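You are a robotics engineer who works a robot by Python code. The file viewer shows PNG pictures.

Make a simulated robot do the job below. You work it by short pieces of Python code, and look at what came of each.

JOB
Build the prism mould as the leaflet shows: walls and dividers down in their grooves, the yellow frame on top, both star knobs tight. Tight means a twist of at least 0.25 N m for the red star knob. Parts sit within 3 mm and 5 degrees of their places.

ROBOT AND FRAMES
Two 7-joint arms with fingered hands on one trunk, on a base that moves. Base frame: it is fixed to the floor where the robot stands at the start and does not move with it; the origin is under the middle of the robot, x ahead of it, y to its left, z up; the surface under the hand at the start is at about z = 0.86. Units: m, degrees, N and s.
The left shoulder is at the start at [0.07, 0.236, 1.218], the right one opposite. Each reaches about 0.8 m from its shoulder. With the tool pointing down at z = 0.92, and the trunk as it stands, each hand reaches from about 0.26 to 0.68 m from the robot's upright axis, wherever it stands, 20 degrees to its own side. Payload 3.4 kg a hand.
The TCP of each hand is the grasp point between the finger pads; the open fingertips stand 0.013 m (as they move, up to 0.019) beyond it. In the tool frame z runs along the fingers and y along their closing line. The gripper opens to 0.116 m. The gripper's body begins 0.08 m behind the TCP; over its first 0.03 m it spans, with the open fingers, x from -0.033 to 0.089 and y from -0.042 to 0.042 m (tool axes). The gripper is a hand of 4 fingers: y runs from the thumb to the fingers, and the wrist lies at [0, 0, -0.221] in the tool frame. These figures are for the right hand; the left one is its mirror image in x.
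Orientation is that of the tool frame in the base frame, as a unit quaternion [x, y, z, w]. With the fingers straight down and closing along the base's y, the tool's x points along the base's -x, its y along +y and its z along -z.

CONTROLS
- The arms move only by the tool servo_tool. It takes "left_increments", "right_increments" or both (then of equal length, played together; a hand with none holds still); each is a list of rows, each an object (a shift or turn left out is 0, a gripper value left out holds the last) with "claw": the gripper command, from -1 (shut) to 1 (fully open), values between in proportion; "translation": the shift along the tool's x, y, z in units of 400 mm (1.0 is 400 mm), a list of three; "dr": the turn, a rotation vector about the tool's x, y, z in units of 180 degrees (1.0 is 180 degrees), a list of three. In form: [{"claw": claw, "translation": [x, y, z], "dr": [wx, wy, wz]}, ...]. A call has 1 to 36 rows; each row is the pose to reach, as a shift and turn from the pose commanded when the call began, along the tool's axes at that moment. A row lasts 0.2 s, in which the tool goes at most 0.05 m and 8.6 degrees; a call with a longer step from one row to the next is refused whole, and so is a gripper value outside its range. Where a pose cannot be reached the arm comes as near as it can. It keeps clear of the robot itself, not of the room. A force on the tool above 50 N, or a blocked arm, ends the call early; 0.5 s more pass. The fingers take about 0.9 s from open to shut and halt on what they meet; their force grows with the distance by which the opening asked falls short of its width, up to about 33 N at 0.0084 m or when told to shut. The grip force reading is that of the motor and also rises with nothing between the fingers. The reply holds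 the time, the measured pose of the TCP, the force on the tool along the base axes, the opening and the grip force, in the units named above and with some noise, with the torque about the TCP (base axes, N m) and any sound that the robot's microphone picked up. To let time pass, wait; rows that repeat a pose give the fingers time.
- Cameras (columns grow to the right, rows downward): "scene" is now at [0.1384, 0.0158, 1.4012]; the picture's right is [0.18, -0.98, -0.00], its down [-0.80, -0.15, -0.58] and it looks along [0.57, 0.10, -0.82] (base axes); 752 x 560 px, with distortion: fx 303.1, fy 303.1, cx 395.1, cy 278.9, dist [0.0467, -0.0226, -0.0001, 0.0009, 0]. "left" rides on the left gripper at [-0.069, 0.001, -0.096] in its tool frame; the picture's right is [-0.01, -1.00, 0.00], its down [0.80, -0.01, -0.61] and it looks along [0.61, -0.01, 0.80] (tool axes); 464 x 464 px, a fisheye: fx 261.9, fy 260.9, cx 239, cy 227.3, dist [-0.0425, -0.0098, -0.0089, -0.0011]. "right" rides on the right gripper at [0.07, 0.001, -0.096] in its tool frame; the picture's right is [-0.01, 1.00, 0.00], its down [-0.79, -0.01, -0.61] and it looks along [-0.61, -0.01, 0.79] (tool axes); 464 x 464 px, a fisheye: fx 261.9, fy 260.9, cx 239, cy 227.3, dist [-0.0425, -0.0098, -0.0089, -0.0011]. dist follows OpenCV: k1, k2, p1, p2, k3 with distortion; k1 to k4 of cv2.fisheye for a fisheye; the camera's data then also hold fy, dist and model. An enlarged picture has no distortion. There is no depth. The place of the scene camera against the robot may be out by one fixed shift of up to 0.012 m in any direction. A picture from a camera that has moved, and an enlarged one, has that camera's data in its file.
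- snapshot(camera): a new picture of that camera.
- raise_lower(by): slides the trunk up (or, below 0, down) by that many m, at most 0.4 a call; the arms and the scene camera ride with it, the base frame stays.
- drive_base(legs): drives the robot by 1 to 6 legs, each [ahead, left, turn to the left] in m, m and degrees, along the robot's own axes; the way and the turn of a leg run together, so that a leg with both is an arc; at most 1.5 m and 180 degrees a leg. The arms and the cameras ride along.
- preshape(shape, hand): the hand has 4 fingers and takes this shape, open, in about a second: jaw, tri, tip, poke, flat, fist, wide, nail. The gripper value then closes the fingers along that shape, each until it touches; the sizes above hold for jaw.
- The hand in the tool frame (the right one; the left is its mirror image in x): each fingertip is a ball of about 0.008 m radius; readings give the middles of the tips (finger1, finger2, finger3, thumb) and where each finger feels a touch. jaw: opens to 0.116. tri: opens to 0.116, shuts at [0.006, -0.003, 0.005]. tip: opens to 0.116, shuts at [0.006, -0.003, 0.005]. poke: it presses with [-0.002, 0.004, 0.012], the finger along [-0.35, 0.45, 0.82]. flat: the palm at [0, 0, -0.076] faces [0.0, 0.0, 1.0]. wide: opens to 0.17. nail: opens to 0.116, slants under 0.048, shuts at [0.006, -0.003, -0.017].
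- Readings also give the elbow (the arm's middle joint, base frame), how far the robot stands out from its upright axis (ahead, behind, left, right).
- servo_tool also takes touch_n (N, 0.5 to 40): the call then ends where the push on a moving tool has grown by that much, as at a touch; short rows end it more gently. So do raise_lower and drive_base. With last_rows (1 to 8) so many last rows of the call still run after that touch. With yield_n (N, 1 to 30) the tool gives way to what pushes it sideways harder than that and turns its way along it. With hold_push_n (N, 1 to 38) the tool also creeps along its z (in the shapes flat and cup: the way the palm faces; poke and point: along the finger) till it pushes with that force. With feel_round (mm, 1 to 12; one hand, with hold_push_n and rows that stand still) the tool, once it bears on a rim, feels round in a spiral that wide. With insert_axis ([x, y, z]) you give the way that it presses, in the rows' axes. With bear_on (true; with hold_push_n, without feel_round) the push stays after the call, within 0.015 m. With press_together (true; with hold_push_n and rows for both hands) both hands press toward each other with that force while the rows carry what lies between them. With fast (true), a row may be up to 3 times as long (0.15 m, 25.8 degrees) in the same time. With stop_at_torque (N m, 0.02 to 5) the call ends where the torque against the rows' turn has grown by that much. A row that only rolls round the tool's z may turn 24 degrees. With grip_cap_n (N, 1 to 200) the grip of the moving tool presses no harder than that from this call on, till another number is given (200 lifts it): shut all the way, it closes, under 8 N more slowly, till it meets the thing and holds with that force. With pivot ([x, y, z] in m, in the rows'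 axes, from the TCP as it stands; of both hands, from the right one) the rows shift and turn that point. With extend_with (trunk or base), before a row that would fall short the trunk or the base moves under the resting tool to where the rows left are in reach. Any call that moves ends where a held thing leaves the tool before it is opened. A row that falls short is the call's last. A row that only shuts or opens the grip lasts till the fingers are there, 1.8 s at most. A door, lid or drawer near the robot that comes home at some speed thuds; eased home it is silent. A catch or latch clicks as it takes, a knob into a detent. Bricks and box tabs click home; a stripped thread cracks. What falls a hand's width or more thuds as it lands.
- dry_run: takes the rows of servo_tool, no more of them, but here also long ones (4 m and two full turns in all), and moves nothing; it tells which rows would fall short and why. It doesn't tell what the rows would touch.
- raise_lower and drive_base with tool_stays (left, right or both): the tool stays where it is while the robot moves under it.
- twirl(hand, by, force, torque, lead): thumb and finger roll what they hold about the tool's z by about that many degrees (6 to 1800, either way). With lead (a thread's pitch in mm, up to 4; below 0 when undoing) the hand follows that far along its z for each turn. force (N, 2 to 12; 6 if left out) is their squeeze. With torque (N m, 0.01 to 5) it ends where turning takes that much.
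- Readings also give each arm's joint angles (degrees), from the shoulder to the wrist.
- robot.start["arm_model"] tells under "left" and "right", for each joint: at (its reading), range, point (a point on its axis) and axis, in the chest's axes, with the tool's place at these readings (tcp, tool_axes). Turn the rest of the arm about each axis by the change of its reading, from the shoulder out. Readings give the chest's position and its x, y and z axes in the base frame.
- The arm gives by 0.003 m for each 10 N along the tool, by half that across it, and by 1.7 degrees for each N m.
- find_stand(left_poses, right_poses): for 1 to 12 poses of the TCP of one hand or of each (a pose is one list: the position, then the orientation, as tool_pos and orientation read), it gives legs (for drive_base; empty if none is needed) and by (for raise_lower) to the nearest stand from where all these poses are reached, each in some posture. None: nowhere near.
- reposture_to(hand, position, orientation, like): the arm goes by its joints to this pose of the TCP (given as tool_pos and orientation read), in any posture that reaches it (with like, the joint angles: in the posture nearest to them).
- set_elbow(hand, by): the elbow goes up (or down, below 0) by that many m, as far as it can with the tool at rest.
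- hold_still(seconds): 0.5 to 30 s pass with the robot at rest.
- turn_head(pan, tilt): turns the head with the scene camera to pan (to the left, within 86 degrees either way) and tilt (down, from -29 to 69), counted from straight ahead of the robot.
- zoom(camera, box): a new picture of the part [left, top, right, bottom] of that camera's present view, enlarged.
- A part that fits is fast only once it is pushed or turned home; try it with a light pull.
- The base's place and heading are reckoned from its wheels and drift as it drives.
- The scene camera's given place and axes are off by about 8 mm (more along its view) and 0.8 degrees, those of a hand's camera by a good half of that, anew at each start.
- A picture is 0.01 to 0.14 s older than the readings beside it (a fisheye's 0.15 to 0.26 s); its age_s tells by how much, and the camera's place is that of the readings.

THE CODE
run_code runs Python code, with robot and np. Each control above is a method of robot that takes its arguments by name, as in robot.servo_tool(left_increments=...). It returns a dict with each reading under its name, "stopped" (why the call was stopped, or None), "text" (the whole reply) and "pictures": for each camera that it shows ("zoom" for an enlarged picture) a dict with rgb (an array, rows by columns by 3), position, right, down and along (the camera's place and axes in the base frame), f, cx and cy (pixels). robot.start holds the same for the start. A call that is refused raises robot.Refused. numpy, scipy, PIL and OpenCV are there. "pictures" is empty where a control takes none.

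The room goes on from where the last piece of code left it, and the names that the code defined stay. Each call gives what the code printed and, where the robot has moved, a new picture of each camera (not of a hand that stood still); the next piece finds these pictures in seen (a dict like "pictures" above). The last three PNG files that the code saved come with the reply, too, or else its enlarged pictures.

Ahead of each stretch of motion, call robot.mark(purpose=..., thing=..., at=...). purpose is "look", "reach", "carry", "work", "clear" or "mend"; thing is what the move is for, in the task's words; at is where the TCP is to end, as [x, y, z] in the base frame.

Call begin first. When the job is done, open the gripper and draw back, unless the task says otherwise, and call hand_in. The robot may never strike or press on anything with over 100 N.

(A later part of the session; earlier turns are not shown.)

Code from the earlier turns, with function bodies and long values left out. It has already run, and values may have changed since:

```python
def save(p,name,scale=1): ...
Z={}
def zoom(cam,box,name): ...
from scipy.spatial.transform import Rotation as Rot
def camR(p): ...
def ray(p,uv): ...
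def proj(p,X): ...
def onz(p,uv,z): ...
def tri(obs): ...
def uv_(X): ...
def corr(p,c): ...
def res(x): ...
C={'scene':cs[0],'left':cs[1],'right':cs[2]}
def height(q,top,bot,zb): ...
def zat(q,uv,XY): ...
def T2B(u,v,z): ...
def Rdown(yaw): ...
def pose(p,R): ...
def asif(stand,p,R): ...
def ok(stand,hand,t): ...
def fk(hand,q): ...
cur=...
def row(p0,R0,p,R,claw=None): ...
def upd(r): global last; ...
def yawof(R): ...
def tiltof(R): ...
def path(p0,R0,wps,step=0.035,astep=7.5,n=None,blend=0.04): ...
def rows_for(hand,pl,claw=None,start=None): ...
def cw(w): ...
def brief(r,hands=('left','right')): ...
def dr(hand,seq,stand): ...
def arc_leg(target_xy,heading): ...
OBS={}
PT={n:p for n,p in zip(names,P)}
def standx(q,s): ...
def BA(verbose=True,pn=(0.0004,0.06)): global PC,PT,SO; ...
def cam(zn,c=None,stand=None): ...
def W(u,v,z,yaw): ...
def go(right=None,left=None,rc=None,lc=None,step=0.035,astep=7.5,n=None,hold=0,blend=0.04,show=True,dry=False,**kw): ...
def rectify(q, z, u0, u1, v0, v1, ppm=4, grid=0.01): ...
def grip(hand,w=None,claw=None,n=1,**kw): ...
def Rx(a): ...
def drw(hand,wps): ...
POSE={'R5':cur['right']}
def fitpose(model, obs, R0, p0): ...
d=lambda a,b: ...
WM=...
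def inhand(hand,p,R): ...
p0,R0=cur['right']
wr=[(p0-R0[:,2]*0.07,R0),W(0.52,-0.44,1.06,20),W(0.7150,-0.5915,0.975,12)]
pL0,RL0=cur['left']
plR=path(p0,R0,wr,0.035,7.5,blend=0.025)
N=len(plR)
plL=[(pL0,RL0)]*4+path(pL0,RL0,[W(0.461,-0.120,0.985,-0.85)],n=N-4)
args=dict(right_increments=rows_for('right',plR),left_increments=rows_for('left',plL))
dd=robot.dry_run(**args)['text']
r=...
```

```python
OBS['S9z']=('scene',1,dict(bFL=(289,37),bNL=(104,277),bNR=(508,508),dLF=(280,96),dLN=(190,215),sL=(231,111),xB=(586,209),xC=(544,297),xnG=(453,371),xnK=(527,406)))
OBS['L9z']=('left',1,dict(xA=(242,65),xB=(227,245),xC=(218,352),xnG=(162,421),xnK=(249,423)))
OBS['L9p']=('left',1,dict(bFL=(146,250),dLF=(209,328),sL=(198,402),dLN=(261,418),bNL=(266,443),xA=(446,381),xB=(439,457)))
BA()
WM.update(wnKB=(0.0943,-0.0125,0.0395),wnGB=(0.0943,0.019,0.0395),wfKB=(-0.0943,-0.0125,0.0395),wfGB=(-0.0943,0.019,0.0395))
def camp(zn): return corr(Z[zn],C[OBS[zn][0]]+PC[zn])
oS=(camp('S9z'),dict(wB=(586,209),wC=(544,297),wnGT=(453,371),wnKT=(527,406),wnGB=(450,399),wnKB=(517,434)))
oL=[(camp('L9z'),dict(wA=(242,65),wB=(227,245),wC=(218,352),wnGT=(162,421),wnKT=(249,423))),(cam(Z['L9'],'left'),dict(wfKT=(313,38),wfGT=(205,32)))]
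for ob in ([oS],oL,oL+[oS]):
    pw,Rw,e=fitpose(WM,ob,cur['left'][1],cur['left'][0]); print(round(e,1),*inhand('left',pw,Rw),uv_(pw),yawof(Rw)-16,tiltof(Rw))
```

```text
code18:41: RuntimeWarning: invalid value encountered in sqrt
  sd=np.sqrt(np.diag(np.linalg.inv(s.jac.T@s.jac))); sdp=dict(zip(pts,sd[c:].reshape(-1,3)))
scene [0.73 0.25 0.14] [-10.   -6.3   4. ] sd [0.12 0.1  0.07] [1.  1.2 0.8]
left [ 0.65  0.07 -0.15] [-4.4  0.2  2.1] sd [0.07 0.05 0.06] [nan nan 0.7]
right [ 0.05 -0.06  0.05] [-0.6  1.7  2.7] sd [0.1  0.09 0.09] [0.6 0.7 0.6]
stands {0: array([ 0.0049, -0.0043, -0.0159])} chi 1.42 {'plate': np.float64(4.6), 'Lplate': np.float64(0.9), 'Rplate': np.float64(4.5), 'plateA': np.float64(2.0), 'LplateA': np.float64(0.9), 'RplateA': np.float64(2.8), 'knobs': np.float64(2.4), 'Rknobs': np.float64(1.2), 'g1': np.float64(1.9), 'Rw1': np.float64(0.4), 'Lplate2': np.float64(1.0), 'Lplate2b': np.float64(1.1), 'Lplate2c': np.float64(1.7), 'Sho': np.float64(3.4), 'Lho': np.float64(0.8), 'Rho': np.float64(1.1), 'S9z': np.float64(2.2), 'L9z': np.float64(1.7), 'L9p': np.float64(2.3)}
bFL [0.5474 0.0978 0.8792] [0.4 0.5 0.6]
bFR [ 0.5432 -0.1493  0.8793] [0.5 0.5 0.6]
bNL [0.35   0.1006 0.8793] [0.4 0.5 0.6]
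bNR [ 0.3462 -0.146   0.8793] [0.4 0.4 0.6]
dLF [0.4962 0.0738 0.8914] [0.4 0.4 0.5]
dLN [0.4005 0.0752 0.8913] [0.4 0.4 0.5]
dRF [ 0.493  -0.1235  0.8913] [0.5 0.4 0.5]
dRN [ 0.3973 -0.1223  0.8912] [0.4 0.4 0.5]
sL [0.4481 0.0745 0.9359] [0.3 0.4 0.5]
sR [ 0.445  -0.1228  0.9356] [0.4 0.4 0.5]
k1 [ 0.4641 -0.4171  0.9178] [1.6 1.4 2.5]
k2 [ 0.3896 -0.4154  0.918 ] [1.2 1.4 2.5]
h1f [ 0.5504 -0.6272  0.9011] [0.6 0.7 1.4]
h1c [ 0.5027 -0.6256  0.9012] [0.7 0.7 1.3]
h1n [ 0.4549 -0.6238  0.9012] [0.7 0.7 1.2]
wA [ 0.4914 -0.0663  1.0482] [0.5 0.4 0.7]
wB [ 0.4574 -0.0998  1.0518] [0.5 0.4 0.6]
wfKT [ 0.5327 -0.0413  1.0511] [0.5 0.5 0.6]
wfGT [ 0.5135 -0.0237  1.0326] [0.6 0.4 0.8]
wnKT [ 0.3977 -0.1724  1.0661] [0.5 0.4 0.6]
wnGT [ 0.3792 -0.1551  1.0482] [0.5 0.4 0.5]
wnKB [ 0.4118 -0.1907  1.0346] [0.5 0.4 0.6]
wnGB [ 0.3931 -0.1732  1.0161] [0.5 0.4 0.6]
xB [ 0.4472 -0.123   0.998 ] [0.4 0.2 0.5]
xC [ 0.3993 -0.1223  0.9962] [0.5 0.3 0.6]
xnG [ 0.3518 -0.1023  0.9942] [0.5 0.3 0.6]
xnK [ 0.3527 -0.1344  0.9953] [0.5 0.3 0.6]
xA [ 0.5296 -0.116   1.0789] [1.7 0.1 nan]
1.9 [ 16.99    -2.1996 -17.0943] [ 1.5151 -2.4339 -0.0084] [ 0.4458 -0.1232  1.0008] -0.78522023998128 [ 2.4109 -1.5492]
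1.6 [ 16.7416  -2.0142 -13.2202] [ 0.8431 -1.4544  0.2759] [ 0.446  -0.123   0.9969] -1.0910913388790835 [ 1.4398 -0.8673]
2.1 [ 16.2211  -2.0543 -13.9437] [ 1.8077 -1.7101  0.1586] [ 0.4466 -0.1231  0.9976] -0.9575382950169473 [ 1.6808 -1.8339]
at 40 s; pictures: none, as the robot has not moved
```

```python
for z_ in ('L9z','L9p'): OBS[z_][2].pop('xA')
PT.pop('xA')
BA()
oS=(camp('S9z'),oS[1]); oL=[(camp('L9z'),oL[0][1]),(cam(Z['L9'],'left'),oL[1][1])]
for ob in ([oS],oL,oL+[oS]):
    pw,Rw,e=fitpose(WM,ob,cur['left'][1],cur['left'][0]); print(round(e,1),*inhand('left',pw,Rw),uv_(pw),yawof(Rw)-16,tiltof(Rw))
print({k:(np.degrees(v[:3]).round(2),(v[3:]*1000).round(1)) for k,v in PC.items() if k in('S9z','L9z','L9p')})
```

```text
scene [0.76 0.29 0.13] [-10.2  -6.2   4.4] sd [0.12 0.1  0.08] [1.2 1.2 0.8]
left [ 0.69  0.02 -0.19] [-4.   0.4  1.7] sd [0.07 0.08 0.07] [0.6 0.7 0.7]
right [ 0.04 -0.08  0.04] [-0.5  1.8  2.7] sd [0.11 0.09 0.09] [0.8 0.7 0.6]
stands {0: array([ 0.0047, -0.0042, -0.0163])} chi 0.56 {'plate': np.float64(0.9), 'Lplate': np.float64(0.8), 'Rplate': np.float64(2.2), 'plateA': np.float64(0.7), 'LplateA': np.float64(0.5), 'RplateA': np.float64(1.0), 'knobs': np.float64(0.6), 'Rknobs': np.float64(0.8), 'g1': np.float64(0.3), 'Rw1': np.float64(0.2), 'Lplate2': np.float64(0.3), 'Lplate2b': np.float64(0.7), 'Lplate2c': np.float64(0.6), 'Sho': np.float64(1.0), 'Lho': np.float64(0.3), 'Rho': np.float64(0.6), 'S9z': np.float64(0.9), 'L9z': np.float64(0.6), 'L9p': np.float64(1.2)}
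bFL [0.5476 0.0978 0.879 ] [0.6 0.5 0.8]
bFR [ 0.5434 -0.1494  0.8791] [0.7 0.5 0.8]
bNL [0.3501 0.1008 0.8791] [0.5 0.5 0.8]
bNR [ 0.3463 -0.146   0.8792] [0.6 0.5 0.8]
dLF [0.4963 0.0737 0.8912] [0.5 0.4 0.8]
dLN [0.4006 0.0752 0.8913] [0.5 0.4 0.8]
dRF [ 0.4932 -0.1235  0.8912] [0.7 0.4 0.8]
dRN [ 0.3974 -0.1222  0.8912] [0.6 0.5 0.8]
sL [0.4482 0.0744 0.9359] [0.5 0.4 0.8]
sR [ 0.4451 -0.1228  0.9356] [0.6 0.4 0.8]
k1 [ 0.4639 -0.417   0.9183] [1.7 1.4 2.5]
k2 [ 0.3894 -0.4152  0.9184] [1.3 1.5 2.5]
h1f [ 0.5503 -0.6272  0.9014] [0.7 0.8 1.5]
h1c [ 0.5026 -0.6256  0.9015] [0.7 0.8 1.4]
h1n [ 0.4548 -0.6238  0.9014] [0.7 0.8 1.3]
wA [ 0.4915 -0.0663  1.0483] [0.8 0.5 0.9]
wB [ 0.4574 -0.0997  1.0519] [0.7 0.5 0.9]
wfKT [ 0.5329 -0.0412  1.0512] [0.8 0.5 0.8]
wfGT [ 0.5136 -0.0237  1.0325] [0.8 0.5 1. ]
wnKT [ 0.3978 -0.1723  1.0662] [0.6 0.6 0.7]
wnGT [ 0.3792 -0.155   1.0483] [0.6 0.5 0.7]
wnKB [ 0.4119 -0.1906  1.0347] [0.6 0.6 0.7]
wnGB [ 0.3932 -0.1731  1.0161] [0.6 0.5 0.7]
xB [ 0.4476 -0.1231  0.9988] [0.6 0.5 0.8]
xC [ 0.3998 -0.1223  0.9969] [0.6 0.5 0.8]
xnG [ 0.3524 -0.1024  0.9949] [0.6 0.5 0.8]
xnK [ 0.3533 -0.1345  0.996 ] [0.6 0.5 0.8]
1.9 [ 16.1194  -1.9939 -17.1139] [ 1.5317 -2.5248 -0.0025] [ 0.4467 -0.123   1.0008] -0.7895592977035548 [ 2.5013 -1.5672]
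1.5 [ 16.6465  -2.3472 -13.7089] [ 0.7522 -1.4908  0.2563] [ 0.4461 -0.1234  0.9974] -1.072425590553955 [ 1.4779 -0.7768]
2.8 [ 15.8616  -2.2529 -14.7682] [ 1.4832 -1.8376  0.2198] [ 0.4469 -0.1233  0.9985] -1.0219314610941517 [ 1.8126 -1.5126]
{'S9z': (array([ 0.04,  0.02, -0.02]), array([ 0. , -0.1,  0.2])), 'L9z': (array([-0., -0.,  0.]), array([ 0.1,  0.1, -0.1])), 'L9p': (array([-0.01, -0.01, -0.02]), array([-0.1,  0.1, -0.2]))}
at 40 s; pictures: none, as the robot has not moved
```

```python
def tcp_for(H,p,R):
    Rt=R@H[1].T; return (p-Rt@H[0],Rt)
def obj_now(hand,H):
    p,R=cur[hand]; return p+R@H[0],R@H[1]
def rep(hand,H,tgt):
    p,R=obj_now(hand,H); print('  obj',uv_(p),'err mm',(uv_(p)-uv_(tgt))[:2]*1000,'yaw',round(yawof(R)-16,2),'tilt',tiltof(R).round(2))
H1=(np.array([0.0160,-0.0022,-0.0148]),Rot.from_rotvec(np.radians([1.4,-2.0,0.15])).as_matrix())
ZP=0.8755; YS=-0.85
sRxy=(PT['sR']*2+PT['dRF']+PT['dRN'])/4; sLxy=(PT['sL']*2+PT['dLF']+PT['dLN'])/4
def at(xy,z): return np.array([xy[0],xy[1],z])
q=camp('plateA'); print('plate z',zat(q,(240,168),PT['sL']),zat(q,(545,322),PT['sR']))
tg=at(sRxy,0.9357+0.004+0.0395)
r=go(left=[tcp_for(H1,tg,Rdown(16+YS))],step=0.006,hold=1); rep('left',H1,tg)
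```

```text
plate z [0.4097 0.1955 0.8755] [0.4621 0.0035 0.8763]
t=42.6 stopped=None
 left: uvz=[ 0.4579 -0.1182  0.9659] yaw=-0.46 tilt=[-2.09  1.57] F=[-0.9, 0.2, -0.2] T=[0.04, -0.08, -0.01] w=0.0284 gf=33.0 q=[93.3, 8.2, -98.3, 94.7, -86.3, 84.1, -23.4]
 left_touch: [[-0.0183, 0.0178, 0.0037], [0.019, 0.0174, 0.0032], [0.0196, -0.0142, 0.0039], [-0.0193, -0.0151, 0.0025]] | left joints allow a turn about the tool's z of: [140.0, -200.0]
  obj [ 0.4424 -0.1207  0.9812] err mm [-2.8323  2.1707] yaw -0.64 tilt [-0.1   0.16]
at 43 s; pictures: scene, left
```

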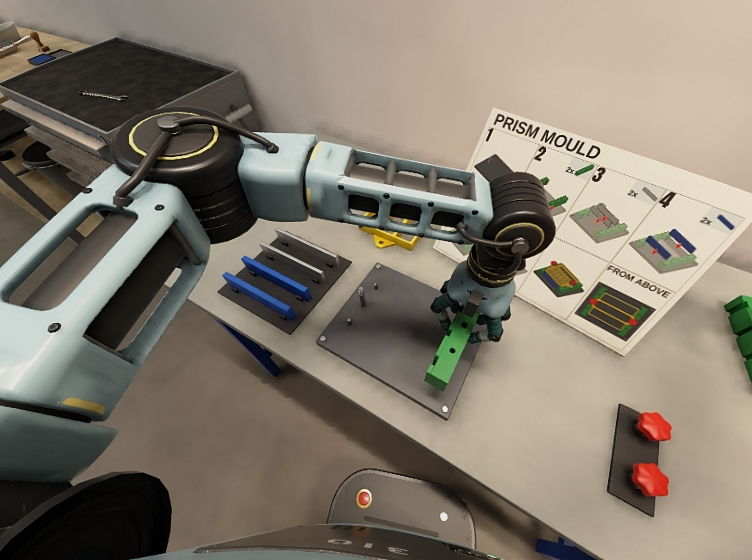

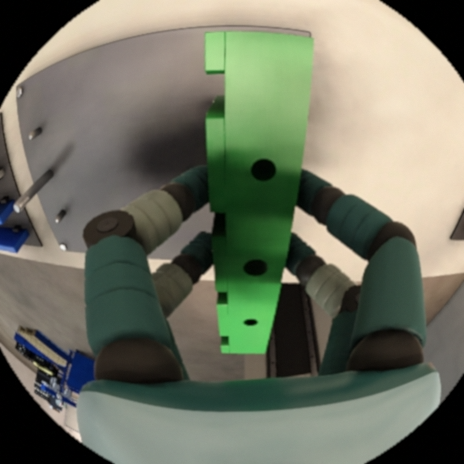

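```python
tg=at(sRxy,0.9357+0.003+0.0395)
r=go(left=[tcp_for(H1,tg,Rdown(16+YS))],step=0.003,hold=2); rep('left',H1,tg)
zoom('scene',[385,300,505,420],'S10z')
```

```text
t=43.6 stopped=None
 left: uvz=[ 0.4622 -0.1213  0.9618] yaw=-0.92 tilt=[-1.79  1.19] F=[0.7, 0.1, 0.8] T=[0.01, -0.06, 0.01] w=0.0284 gf=33.1 q=[92.8, 7.7, -98.4, 93.8, -86.8, 83.5, -24.2]
 left_touch: [[-0.019, 0.0168, 0.0042], [0.0191, 0.0174, 0.004], [0.0191, -0.0157, 0.0039], [-0.0191, -0.015, 0.0031]] | left joints allow a turn about the tool's z of: [140.0, -200.0]
  obj [ 0.4466 -0.1235  0.9771] err mm [ 1.3836 -0.7097] yaw -1.09 tilt [ 0.18 -0.24]
at 44 s; pictures: scene, left, S10z.png
```

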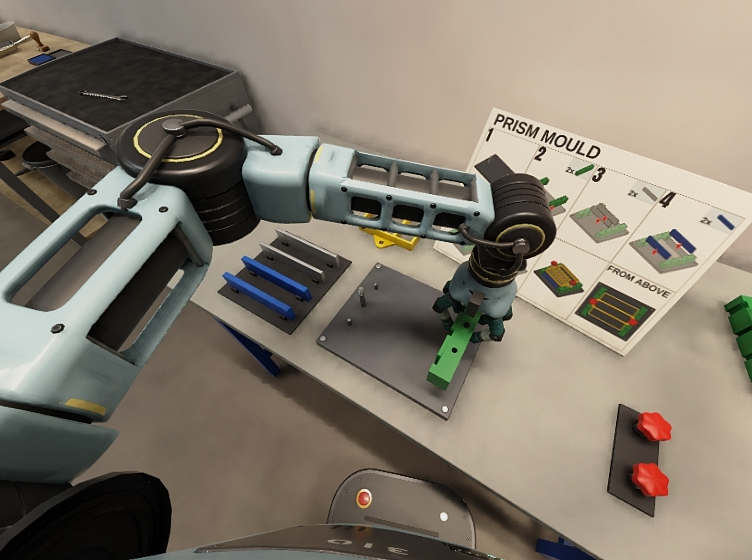

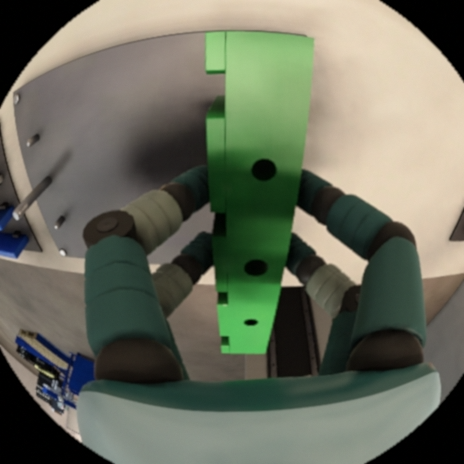

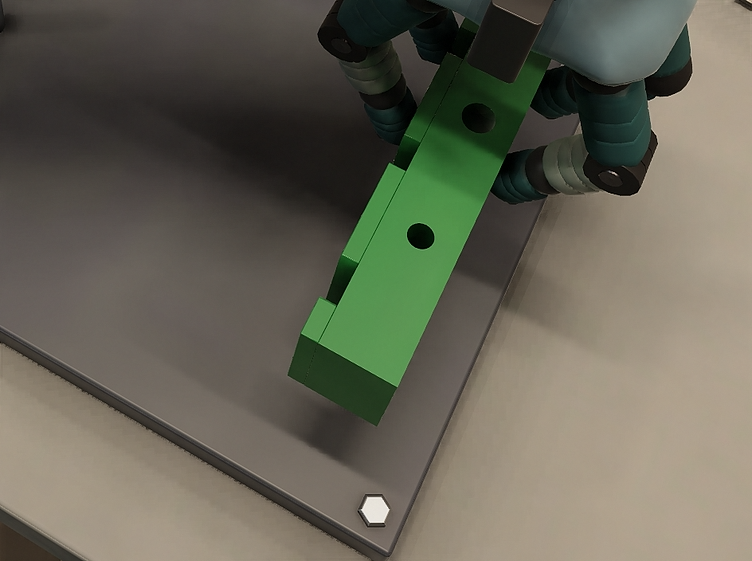

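```python
cmd={h:cur[h] for h in cur}
def fuse(h,tgt,r,k=0.35):
    if r['stopped'] is not None or tgt is None: cmd[h]=cur[h]; return
    p,R=tgt; pm,Rm=cur[h]
    cmd[h]=(p+k*(pm-p),R@Rot.from_rotvec(k*Rot.from_matrix(R.T@Rm).as_rotvec()).as_matrix())
    print('  ',h,'meas-cmd mm',((uv_(pm)-uv_(p))*1000).round(1),'deg',np.degrees(Rot.from_matrix(R.T@Rm).as_rotvec()).round(2))
def play(right=None,left=None,rc=None,lc=None,dry=False,**kw):
    hs={h:w for h,w in (('right',right),('left',left)) if w is not None}
    args={h+'_increments':rows_for(h,pl,rc if h=='right' else lc,start=cmd[h]) for h,pl in hs.items()}
    if dry: t=robot.dry_run(**args)['text']; print(t.split('\n')[0]); return t.startswith('every')
    r=upd(robot.servo_tool(**args,**kw)); brief(r,tuple(hs))
    for h,pl in hs.items(): fuse(h,pl[-1],r,k=1.0 if (kw.get('hold_push_n') or kw.get('yield_n')) else 0.35)
    return r
def go(right=None,left=None,rc=None,lc=None,step=0.035,astep=7.5,n=None,hold=0,blend=0.04,**kw):
    hs={h:w for h,w in (('right',right),('left',left)) if w is not None}
    N=n or max(len(path(*cmd[h],w,step,astep,blend=blend)) for h,w in hs.items()); pls={}
    for h,w in hs.items():
        pl=path(*cmd[h],w,step,astep,n=N,blend=blend); pls[h]=pl+[pl[-1]]*hold
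    return play(rc=rc,lc=lc,**pls,**kw)
Rs=Rdown(16+YS); ZP=0.876
zs=[0.9765,0.975]+list(np.arange(0.972,ZP+0.0395-0.005,-0.004))
r=play(left=[tcp_for(H1,at(sRxy,z),Rs) for z in zs],touch_n=8); rep('left',H1,at(sRxy,0))
```

```text
t=47.7 stopped=None
 left: uvz=[ 0.4595 -0.1198  0.9019] yaw=-0.92 tilt=[-1.63  1.52] F=[-2.4, -0.1, 4.4] T=[-0.06, -0.22, 0.03] w=0.0283 gf=33.2 q=[87.2, 6.5, -103.7, 91.4, -92.3, 78.1, -24.3]
 left_touch: [[-0.0192, 0.0171, 0.0035], [0.0191, 0.0174, 0.0043], [0.0194, -0.0149, 0.0043], [-0.0189, -0.0151, 0.003]] | left joints allow a turn about the tool's z of: [140.0, -200.0]
   left meas-cmd mm [-1.2  0.7  5.2] deg [-0.1  -0.35  0.23]
  obj [ 0.4439 -0.1221  0.9171] err mm [-1.3511  0.7061] yaw -1.1 tilt [0.35 0.08]
at 48 s; pictures: scene, left
```

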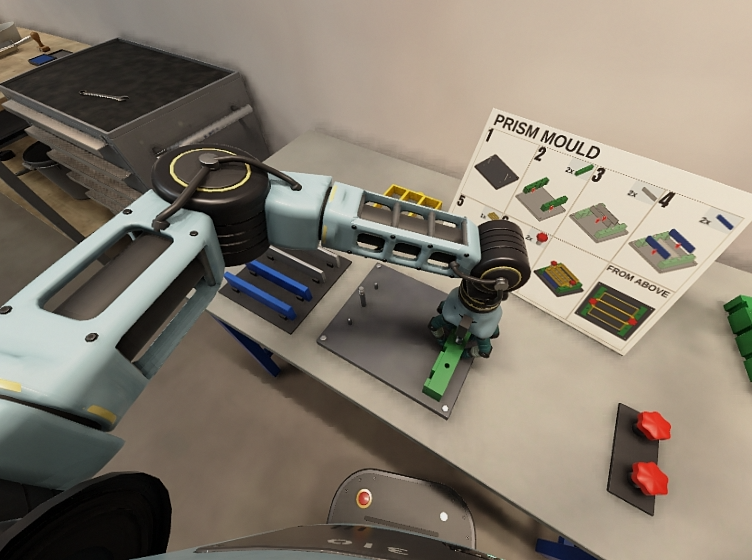

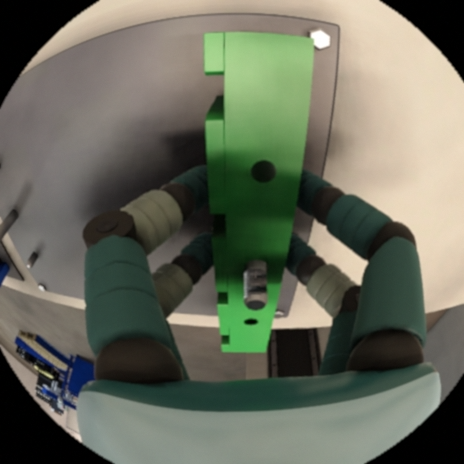

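```python
zoom('scene',[395,325,495,425],'S11z')
zoom('left',[200,140,320,360],'L11z')
q=cam(Z['S11z'],'scene')
```

```text
at 48 s; pictures: S11z.png, L11z.png
```

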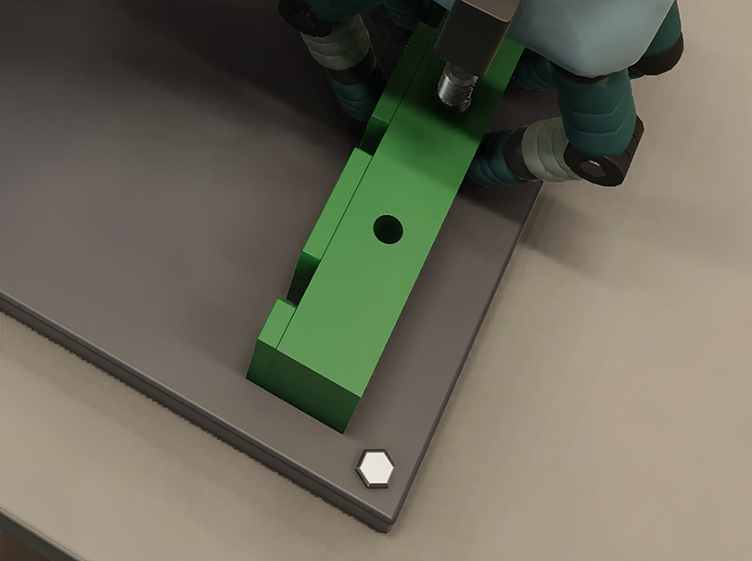

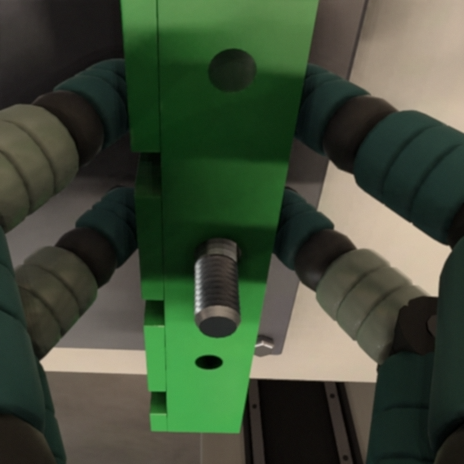

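```python
pw,Rw,e=fitpose(WM,[(cam(Z['L11z'],'left'),dict(wA=(232,69),wC=(209,362),wnGT=(151,431),wnKT=(239,433))),(cam(seen['left'],'left'),dict(wfKT=(312,38),wfGT=(204,33))),
  (cam(Z['S11z'],'scene'),dict(wC=(388,229),wnGT=(259,339),wnKT=(361,396),wnGB=(247,377),wnKB=(343,434)))],cur['left'][1],cur['left'][0]); print(round(e,1),*inhand('left',pw,Rw),uv_(pw),yawof(Rw)-16,tiltof(Rw))
robot.mark(purpose='work',thing='press the first green wall home',at=list(map(float,cur['left'][0])))
def still(hand,n,**kw):
    r=upd(robot.servo_tool(**{hand+'_increments':[{'translation':[0,0,0]}]*n},**kw)); brief(r,(hand,)); cmd[hand]=cur[hand]; return r
r=still('left',6,hold_push_n=14); rep('left',H1,at(sRxy,0))
```

```text
2.5 [ 15.4579  -3.4375 -14.4487] [ 0.7482 -2.1309 -0.0727] [ 0.4444 -0.1234  0.9167] -0.886818736886779 [0.4906 0.7352]
t=49.0 stopped=None
 left: uvz=[ 0.4595 -0.1197  0.9015] yaw=-0.80 tilt=[-2.    1.34] F=[-4.0, 0.8, 13.7] T=[-0.15, -0.24, 0.02] w=0.0284 gf=33.0 q=[87.0, 6.5, -103.6, 90.9, -92.1, 78.0, -24.7]
 left_touch: [[-0.0185, 0.0172, 0.0044], [0.0189, 0.0169, 0.0044], [0.0183, -0.0149, 0.0039], [-0.0189, -0.0147, 0.0024]] | left joints allow a turn about the tool's z of: [140.0, -200.0]
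  obj [ 0.444  -0.122   0.9168] err mm [-1.2196  0.8158] yaw -0.97 tilt [-0.03 -0.09]
at 49 s; pictures: scene
```

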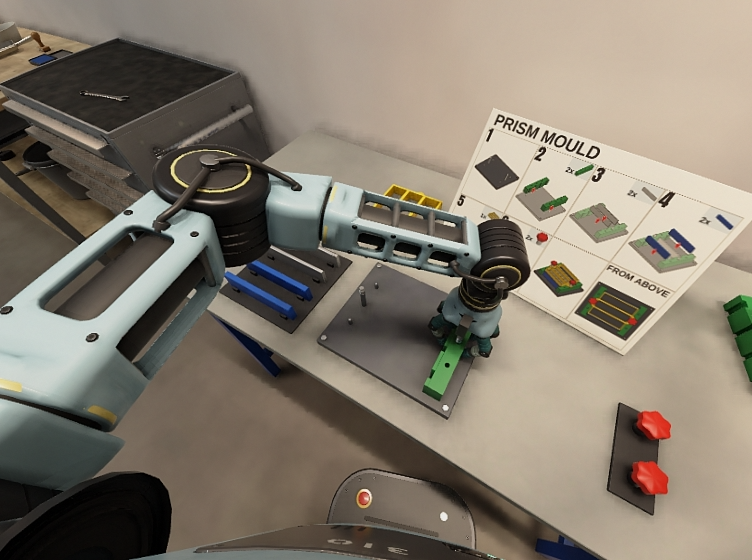

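```python
robot.mark(purpose='clear',thing='first green wall',at=list(map(float,T2B(0.506,0.262,0.975))))
r=grip('left',w=0.058); cmd['left']=cur['left']
p0,R0=cmd['left']
r=go(left=[(p0+[0,0,0.085],R0),W(0.48,0.0,1.0,25),W(0.507,0.262,0.985,89.15)],blend=0.025,step=0.032)
zoom('right',[170,20,300,270],'Rw2'); Z['R12']=robot.snapshot(camera='right')['pictures']['right']
```

```text
t=52.1 stopped=None
 left: uvz=[ 0.4599 -0.1197  0.8995] yaw=-0.80 tilt=[-1.99  1.45] F=[-0.4, 0.1, -1.4] T=[-0.04, 0.02, -0.02] w=0.0582 gf=0.1 q=[87.1, 6.5, -103.7, 91.4, -92.3, 78.0, -24.3]
 left joints allow a turn about the tool's z of: [140.0, -200.0]
 tips [[-0.019, 0.037, 0.0045], [0.0189, 0.0369, 0.0052], [0.019, -0.0363, 0.0049], [-0.0191, -0.0371, 0.0044]]
t=56.3 stopped=None
 left: uvz=[0.5071 0.2629 0.9805] yaw=89.11 tilt=[-0.3   0.21] F=[-0.4, -0.4, 0.4] T=[0.01, 0.01, 0.0] w=0.0582 gf=0.0 q=[95.3, 46.7, -100.5, 74.9, -84.9, 84.7, 8.0]
 left joints allow a turn about the tool's z of: [180.0, -160.0]
   left meas-cmd mm [ 0.1  0.9 -4.5] deg [-0.3  -0.2   0.04]
at 56 s; pictures: scene, left, Rw2.png
```

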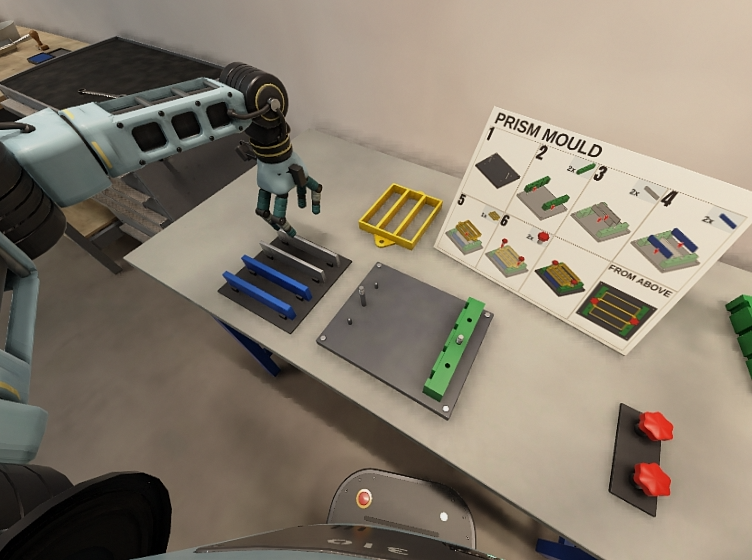

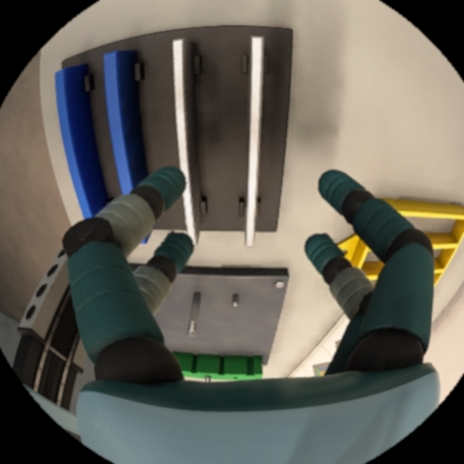

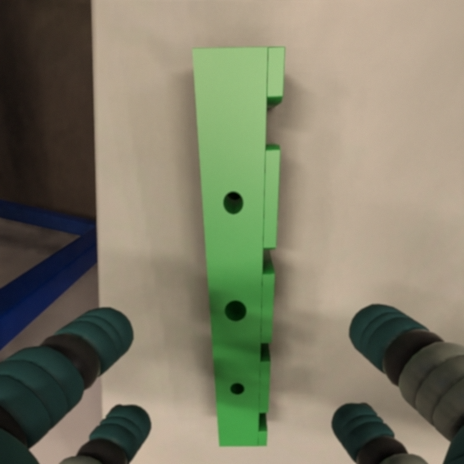

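```python
def fuse(h,tgt,r,k=0.35):
    if r['stopped'] is not None or tgt is None: cmd[h]=cur[h]; return
    p,R=tgt; pm,Rm=cur[h]; e=(pm-p)*(1-k); e=np.clip(e,-0.001,0.001)
    cmd[h]=(pm-e,R@Rot.from_rotvec(k*Rot.from_matrix(R.T@Rm).as_rotvec()).as_matrix())
    print('  ',h,'meas-cmd mm',((uv_(pm)-uv_(p))*1000).round(1),'deg',np.degrees(Rot.from_matrix(R.T@Rm).as_rotvec()).round(2))
cmd['left']=(np.r_[cmd['left'][0][:2],cur['left'][0][2]],cmd['left'][1]); cmd['right']=cur['right']
Z['L12']=seen['left']
o2=dict(wnKT=(192,48),wnGT=(285,47),wC=(233,202),wB=(235,310),wA=(237,388),wfKT=(219,445),wfGT=(266,445))
q=cam(Z['Rw2'],'right')
pw,Rw,e=fitpose(WM,[(q,o2)],cur['right'][1],cur['right'][0]-[0,0,0.07]); print(round(e,1),*inhand('right',pw,Rw),uv_(pw),yawof(Rw)-16,tiltof(Rw))
print({k:uv_(onz(q,v,0.9015)) for k,v in o2.items()})
q=cam('g2','scene',0); print([uv_(onz(q,uv,0.8615)) for uv in [(252,335),(270,353),(347,428),(375,454),(165,250),(179,266)]])
zoom('left',[170,340,275,385],'Lgroove')
zoom('scene',[415,290,495,405],'Sw1')
```

```text
0.6 [-5.5601 -3.1443 75.6436] [0.1255 0.377  0.0247] [ 0.7212 -0.5963  0.9002] 11.992018385070718 [-0.1095 -0.0946]
{'wnKT': array([ 0.6317, -0.6282,  0.9015]), 'wnGT': array([ 0.6253, -0.5973,  0.9015]), 'wC': array([ 0.6741, -0.6061,  0.9015]), 'wB': array([ 0.7206, -0.5964,  0.9015]), 'wA': array([ 0.767 , -0.5863,  0.9015]), 'wfKT': array([ 0.8144, -0.5892,  0.9015]), 'wfGT': array([ 0.8083, -0.5588,  0.9015])}
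[array([ 0.6982, -0.5832,  0.8615]), array([ 0.6888, -0.585 ,  0.8615]), array([ 0.6508, -0.5927,  0.8615]), array([ 0.638 , -0.5957,  0.8615]), array([ 0.7446, -0.574 ,  0.8615]), array([ 0.7357, -0.5749,  0.8615])]
at 56 s; pictures: Lgroove.png, Sw1.png
```

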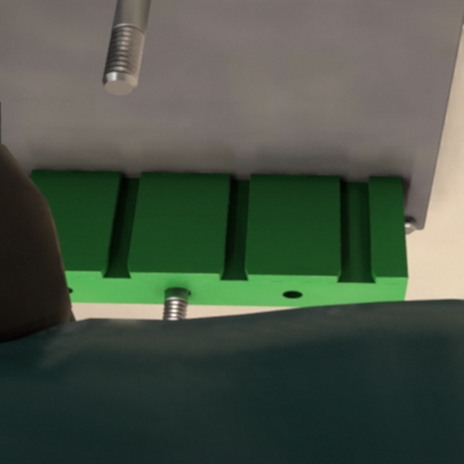

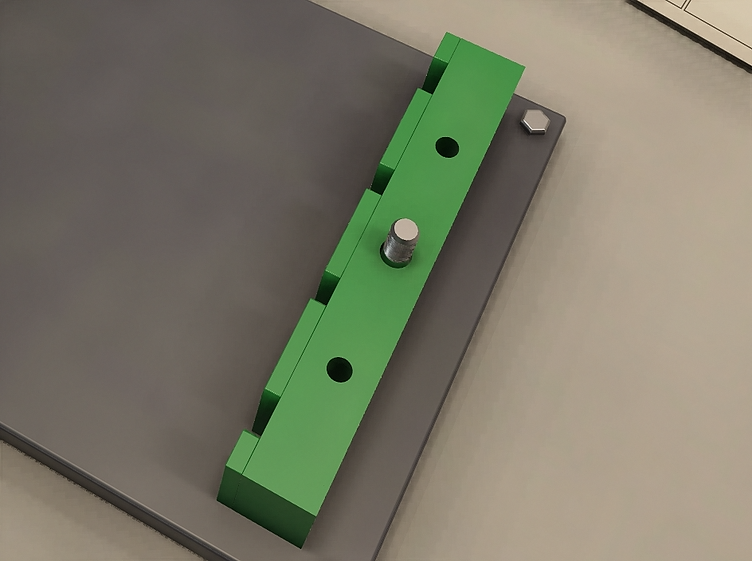

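```python
Rg=Rdown(16+12.0); pg=T2B(0.7208,-0.5964,0.901)+Rg@np.array([0.015,0.0032,0.0135])
robot.mark(purpose='reach',thing='second green wall',at=list(map(float,pg)))
r=go(right=[(pg+[0,0,0.05],Rg),(pg,Rg)],step=0.02,blend=0.015,touch_n=6)
if r['stopped'] is None:
    Z['R13']=robot.snapshot(camera='right')['pictures']['right']
    r=grip('right',claw=-1)
```

```text
t=61.1 stopped=None
 right: uvz=[ 0.7075 -0.5953  0.8875] yaw=12.02 tilt=[0.23 0.11] F=[0.7, 0.8, 0.1] T=[0.01, 0.0, 0.0] w=0.0659 gf=0.0 q=[71.4, 69.5, -83.9, 57.3, -89.3, 76.6, 84.1]
 right joints allow a turn about the tool's z of: [80.0, -250.0]
   right meas-cmd mm [ 2.1  1.1 -0. ] deg [-0.06 -0.25 -0.02]
t=63.4 stopped=None
 right: uvz=[ 0.7077 -0.5957  0.887 ] yaw=12.02 tilt=[0.24 0.22] F=[-0.1, -0.6, -0.3] T=[0.06, 0.04, 0.0] w=0.0273 gf=33.2 q=[71.4, 69.5, -83.9, 57.2, -89.2, 76.6, 84.0]
 right_touch: [[0.0185, 0.0177, 0.0047], [-0.0195, 0.0168, 0.004], [-0.0191, -0.0159, 0.0041], [0.0179, -0.0154, 0.004]] | right joints allow a turn about the tool's z of: [80.0, -250.0]
 tips [[0.0188, 0.0209, 0.0035], [-0.0189, 0.0209, 0.0034], [-0.0189, -0.0195, 0.0041], [0.0182, -0.0204, 0.0041]]
at 63 s; pictures: scene, right
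```

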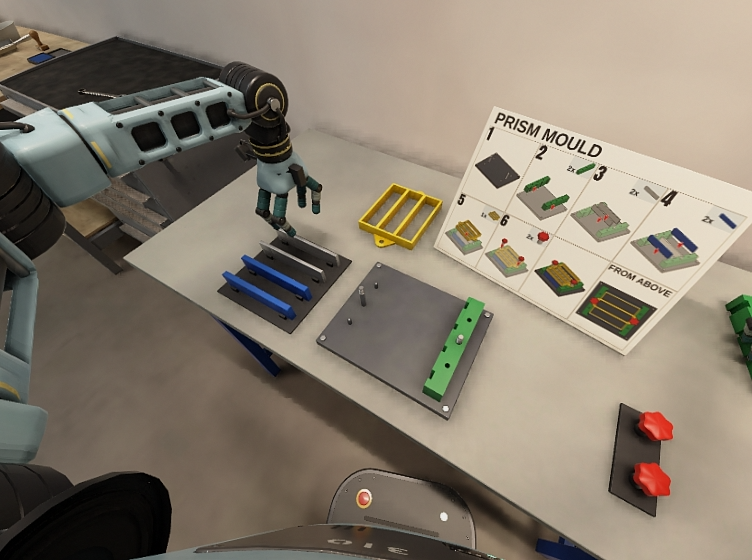

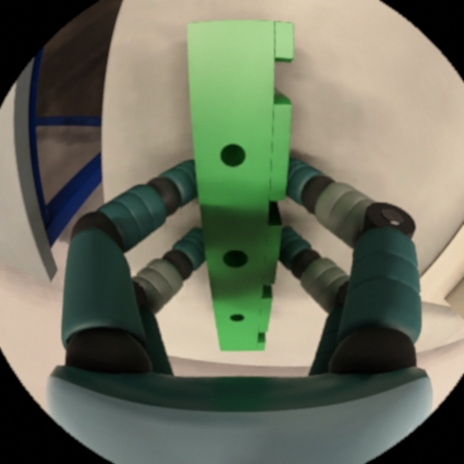

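```python
Z['R14']=seen['right']; POSE['R14']=cur['right']
zoom('right',[175,130,305,360],'R14z')
p0,R0=cmd['right']
wr=[(p0+[0,0,0.085],R0),W(0.56,-0.56,1.01,50),W(0.51,-0.42,1.015,100),W(0.49,-0.15,1.015,160),W(0.4620,0.0715,0.98,179.15)]
if go(right=wr,step=0.035,astep=7,blend=0.03,dry=True):
    robot.mark(purpose='carry',thing='second green wall to the left stud',at=list(map(float,T2B(0.462,0.0715,0.903))))
    r=go(right=wr,step=0.035,astep=7,blend=0.03,hold=1)
```

```text
every row is in reach
t=71.3 stopped=None
 right: uvz=[0.4608 0.0722 0.9805] yaw=-180.94 tilt=[ 0.06 -0.36] F=[-0.5, -0.2, -6.6] T=[0.04, -0.05, 0.0] w=0.0277 gf=33.4 q=[85.6, -13.3, -87.2, 58.7, -95.9, 91.2, 1.5]
 right_touch: [[0.0184, 0.0167, 0.0039], [-0.0188, 0.0169, 0.0038], [-0.019, -0.0151, 0.0045], [0.019, -0.0152, 0.0042]] | right joints allow a turn about the tool's z of: [170.0, -170.0]
   right meas-cmd mm [-1.2  0.7  0.5] deg [-0.36  0.07  0.09]
at 71 s; pictures: scene, right, R14z.png
```

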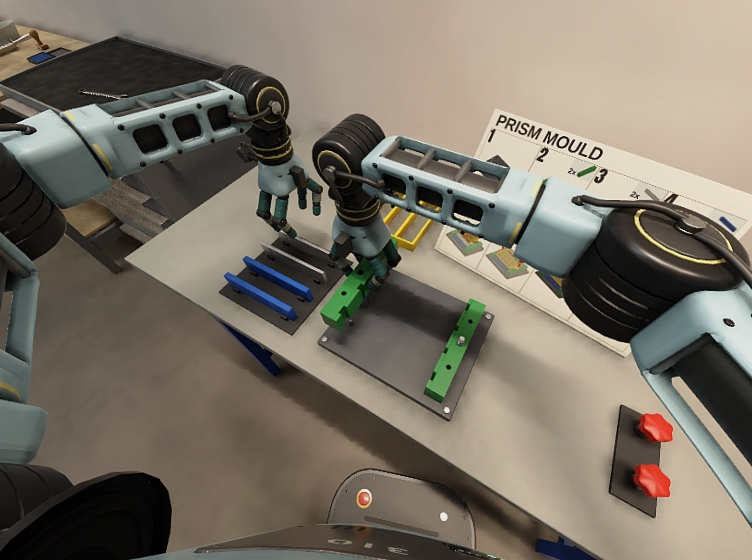

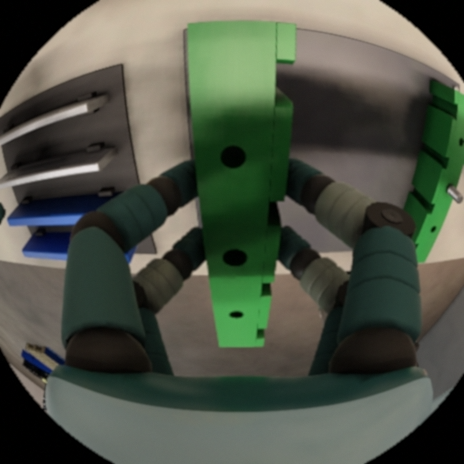

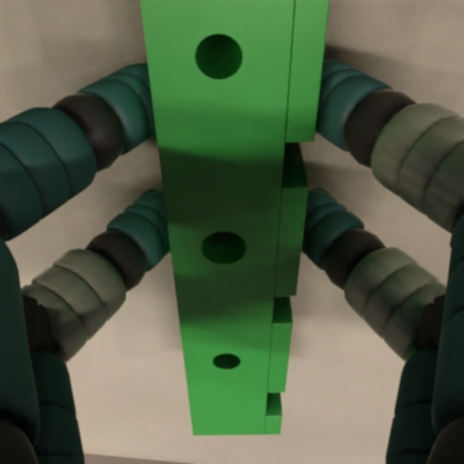

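```python
Z['R15']=seen['right']
zoom('right',[175,130,305,360],'R15z')
zoom('scene',[305,255,505,425],'S15z')
zoom('left',[130,255,310,395],'L15z')
```

```text
at 71 s; pictures: R15z.png, S15z.png, L15z.png
```

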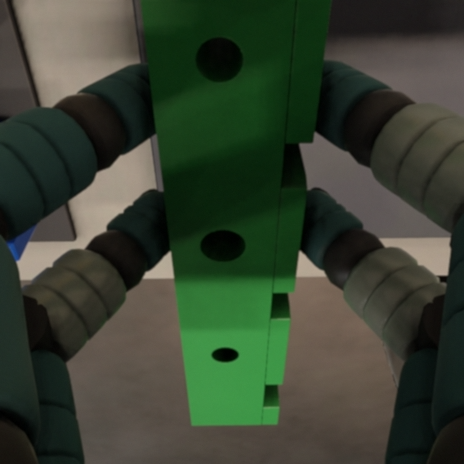

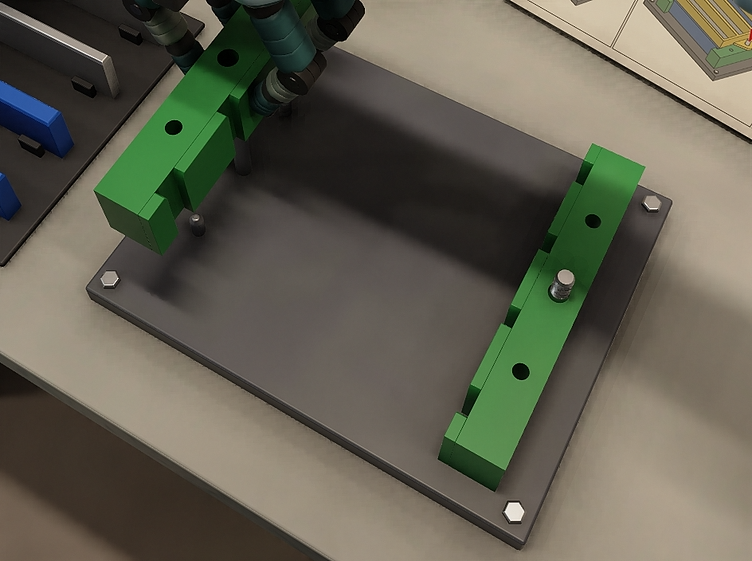

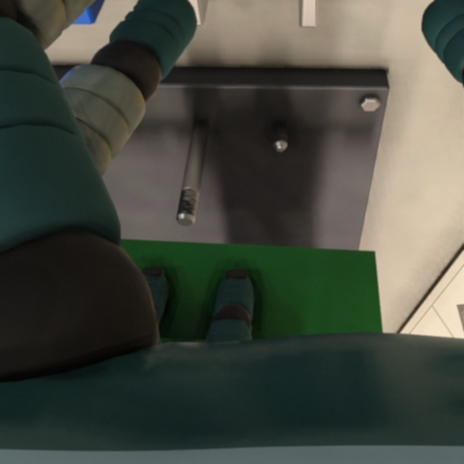

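```python
OBS['S15z']=('scene',1,dict(bNL=(110,279),bFR=(653,204),bNR=(514,511),sR=(566,277),dLN=(196,217),yB=(227,58),yA=(173,127),yfK=(94,190),yfG=(149,221)))
OBS['R15z']=('right',1,dict(yB=(222,245),yA=(225,354),yfK=(191,425),yfG=(279,425)))
OBS['L15z']=('left',1,dict(bFL=(370,104),dLF=(280,146),sL=(185,220)))
BA(verbose=False); print({k:(np.degrees(v[:3]).round(2),(v[3:]*1000).round(1)) for k,v in C.items()})
for n in ('sL','dLF','dLN','sR','yB','yA','yfK','yfG'): print(n,uv_(PT[n]))
oR=[(camp('R15z'),dict(wC=(219,59),wB=(222,245),wA=(225,354),wfKT=(191,425),wfGT=(279,425))),(cam(Z['R15'],'right'),dict(wnKT=(188,23),wnGT=(296,24)))]
oS=[(camp('S15z'),dict(wB=(227,58),wA=(173,127),wfKT=(94,190),wfGT=(149,221),wfKB=(110,226),wfGB=(163,255)))]
oL=[(camp('L15z'),dict(wnKB=(376,251)))]
for ob in (oR,oS+oL,oR+oS+oL):
    pw,Rw,e=fitpose(WM,ob,cur['right'][1],cur['right'][0]); print(round(e,1),*inhand('right',pw,Rw),uv_(pw),yawof(Rw)-16,tiltof(Rw))
```

```text
{'scene': (array([0.72, 0.3 , 0.14]), array([-11. ,  -6.8,   4.3])), 'left': (array([ 0.67,  0.02, -0.18]), array([-4.5,  0.5,  1.5])), 'right': (array([ 0.12, -0.05,  0.04]), array([-0. ,  2. ,  3.1]))}
sL [0.448  0.0749 0.936 ]
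dLF [0.496  0.0743 0.8913]
dLN [0.4004 0.0758 0.8914]
sR [ 0.4449 -0.1223  0.9357]
yB [0.4459 0.0734 0.9908]
yA [0.3982 0.0742 0.9894]
yfK [0.3517 0.088  0.988 ]
yfG [0.3507 0.0555 0.9882]
1.5 [-14.5041  -0.7861 -10.8855] [-0.0931  1.7114  0.2113] [0.4463 0.0733 0.9914] -181.1386055526004 [ 1.7718 -0.4812]
1.0 [-14.8861  -1.3074 -10.6058] [ 1.4745  2.5549 -0.042 ] [0.446  0.0738 0.9911] -180.91423927243824 [2.6398 1.0761]
1.9 [-14.6852  -0.7716 -10.8194] [0.6249 1.8694 0.1981] [0.4462 0.0732 0.9913] -181.1360696026654 [1.9428 0.234 ]
at 71 s; pictures: none, as the robot has not moved
```

```python
H2=(np.array([-0.0147,-0.0008,-0.0108]),Rot.from_rotvec(np.radians([0.5,1.9,0.15])).as_matrix())
sRxy=(PT['sR']*2+PT['dRF']+PT['dRN'])/4; sLxy=(PT['sL']*2+PT['dLF']+PT['dLN'])/4
Rs=Rdown(16+180+YS); ZT=0.9167
tg=at(sLxy,0.936+0.004+0.040)
r=go(right=[tcp_for(H2,tg,Rs)],step=0.004,hold=1); rep('right',H2,tg)
e=np.linalg.norm((obj_now('right',H2)[0]-tg)[:2])
if e<0.002:
    zs=[0.9785,0.976]+list(np.arange(0.973,ZT-0.007,-0.004))
    r=play(right=[tcp_for(H2,at(sLxy,z),Rs) for z in zs],touch_n=10); rep('right',H2,tg)
```

```text
t=72.7 stopped=None
 right: uvz=[0.4627 0.0739 0.9683] yaw=-181.06 tilt=[-1.84 -0.65] F=[0.1, 0.4, -6.1] T=[0.07, -0.08, -0.01] w=0.0277 gf=32.8 q=[84.2, -14.9, -87.4, 54.4, -95.3, 90.6, -1.1]
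 right_touch: [[0.0188, 0.0171, 0.0036], [-0.0186, 0.0171, 0.0041], [-0.0195, -0.0147, 0.0043], [0.0174, -0.0151, 0.0041]] | right joints allow a turn about the tool's z of: [170.0, -170.0]
   right meas-cmd mm [ 0.2  0.  -0.4] deg [-0.18  0.07  0.36]
  obj [0.4484 0.0751 0.9796] err mm [0.2313 0.1372] yaw -181.2 tilt [ 0.07 -0.19]
t=75.0 stopped=stopped in row 9 (right hand): the force on the tool changed by as much as was asked; the commanded pose now lies on the row's line, as far along as the tool got
 right: uvz=[0.4617 0.0751 0.9471] yaw=-180.49 tilt=[-2.04 -0.51] F=[-1.5, 0.2, -6.6] T=[-0.01, -0.05, 0.0] w=0.0277 gf=32.8 q=[82.1, -15.0, -88.9, 53.4, -96.1, 88.3, -2.4]
 right_touch: [[0.0184, 0.0169, 0.0043], [-0.0183, 0.0164, 0.0048], [-0.0186, -0.0157, 0.0043], [0.0178, -0.0152, 0.0044]] | right joints allow a turn about the tool's z of: [170.0, -160.0] | stopped in row 9 (right hand): the force on the tool changed by as much as was asked; the commanded pose now lies on the row's line, as far along as the tool got
  obj [0.4474 0.0761 0.9584] err mm [-0.7671  1.0927] yaw -180.64 tilt [-0.14 -0.03]
at 75 s; pictures: scene, right
```

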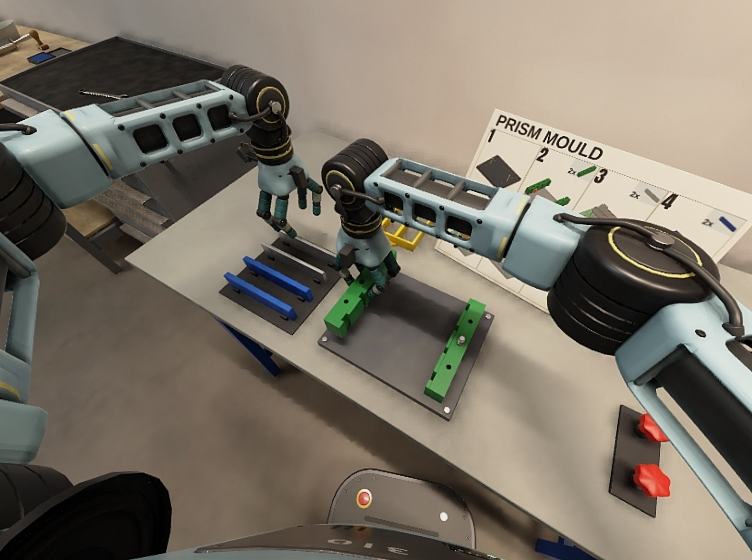

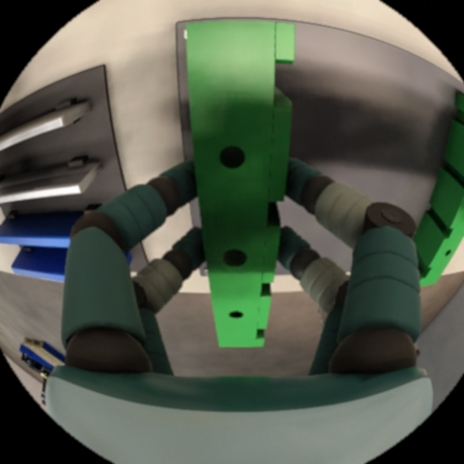

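```python
zs=list(np.arange(0.956,ZT-0.006,-0.003))
r=play(right=[tcp_for(H2,at(sLxy,z),Rs) for z in zs],touch_n=15); rep('right',H2,tg)
```

```text
t=78.5 stopped=None
 right: uvz=[0.4622 0.0745 0.9031] yaw=-180.95 tilt=[-2.03 -0.39] F=[-5.0, -0.2, 1.4] T=[0.01, -0.07, 0.0] w=0.0277 gf=33.3 q=[77.9, -15.9, -91.9, 50.4, -98.0, 84.0, -3.5]
 right_touch: [[0.0185, 0.0178, 0.0043], [-0.019, 0.0165, 0.0042], [-0.0189, -0.0155, 0.0036], [0.0175, -0.0151, 0.0038]] | right joints allow a turn about the tool's z of: [180.0, -160.0]
   right meas-cmd mm [-0.2  0.6  3.4] deg [ 0.08 -0.12  0.24]
  obj [0.4479 0.0756 0.9144] err mm [-0.1994  0.6083] yaw -181.09 tilt [-0.12  0.07]
at 79 s; pictures: scene, right
```

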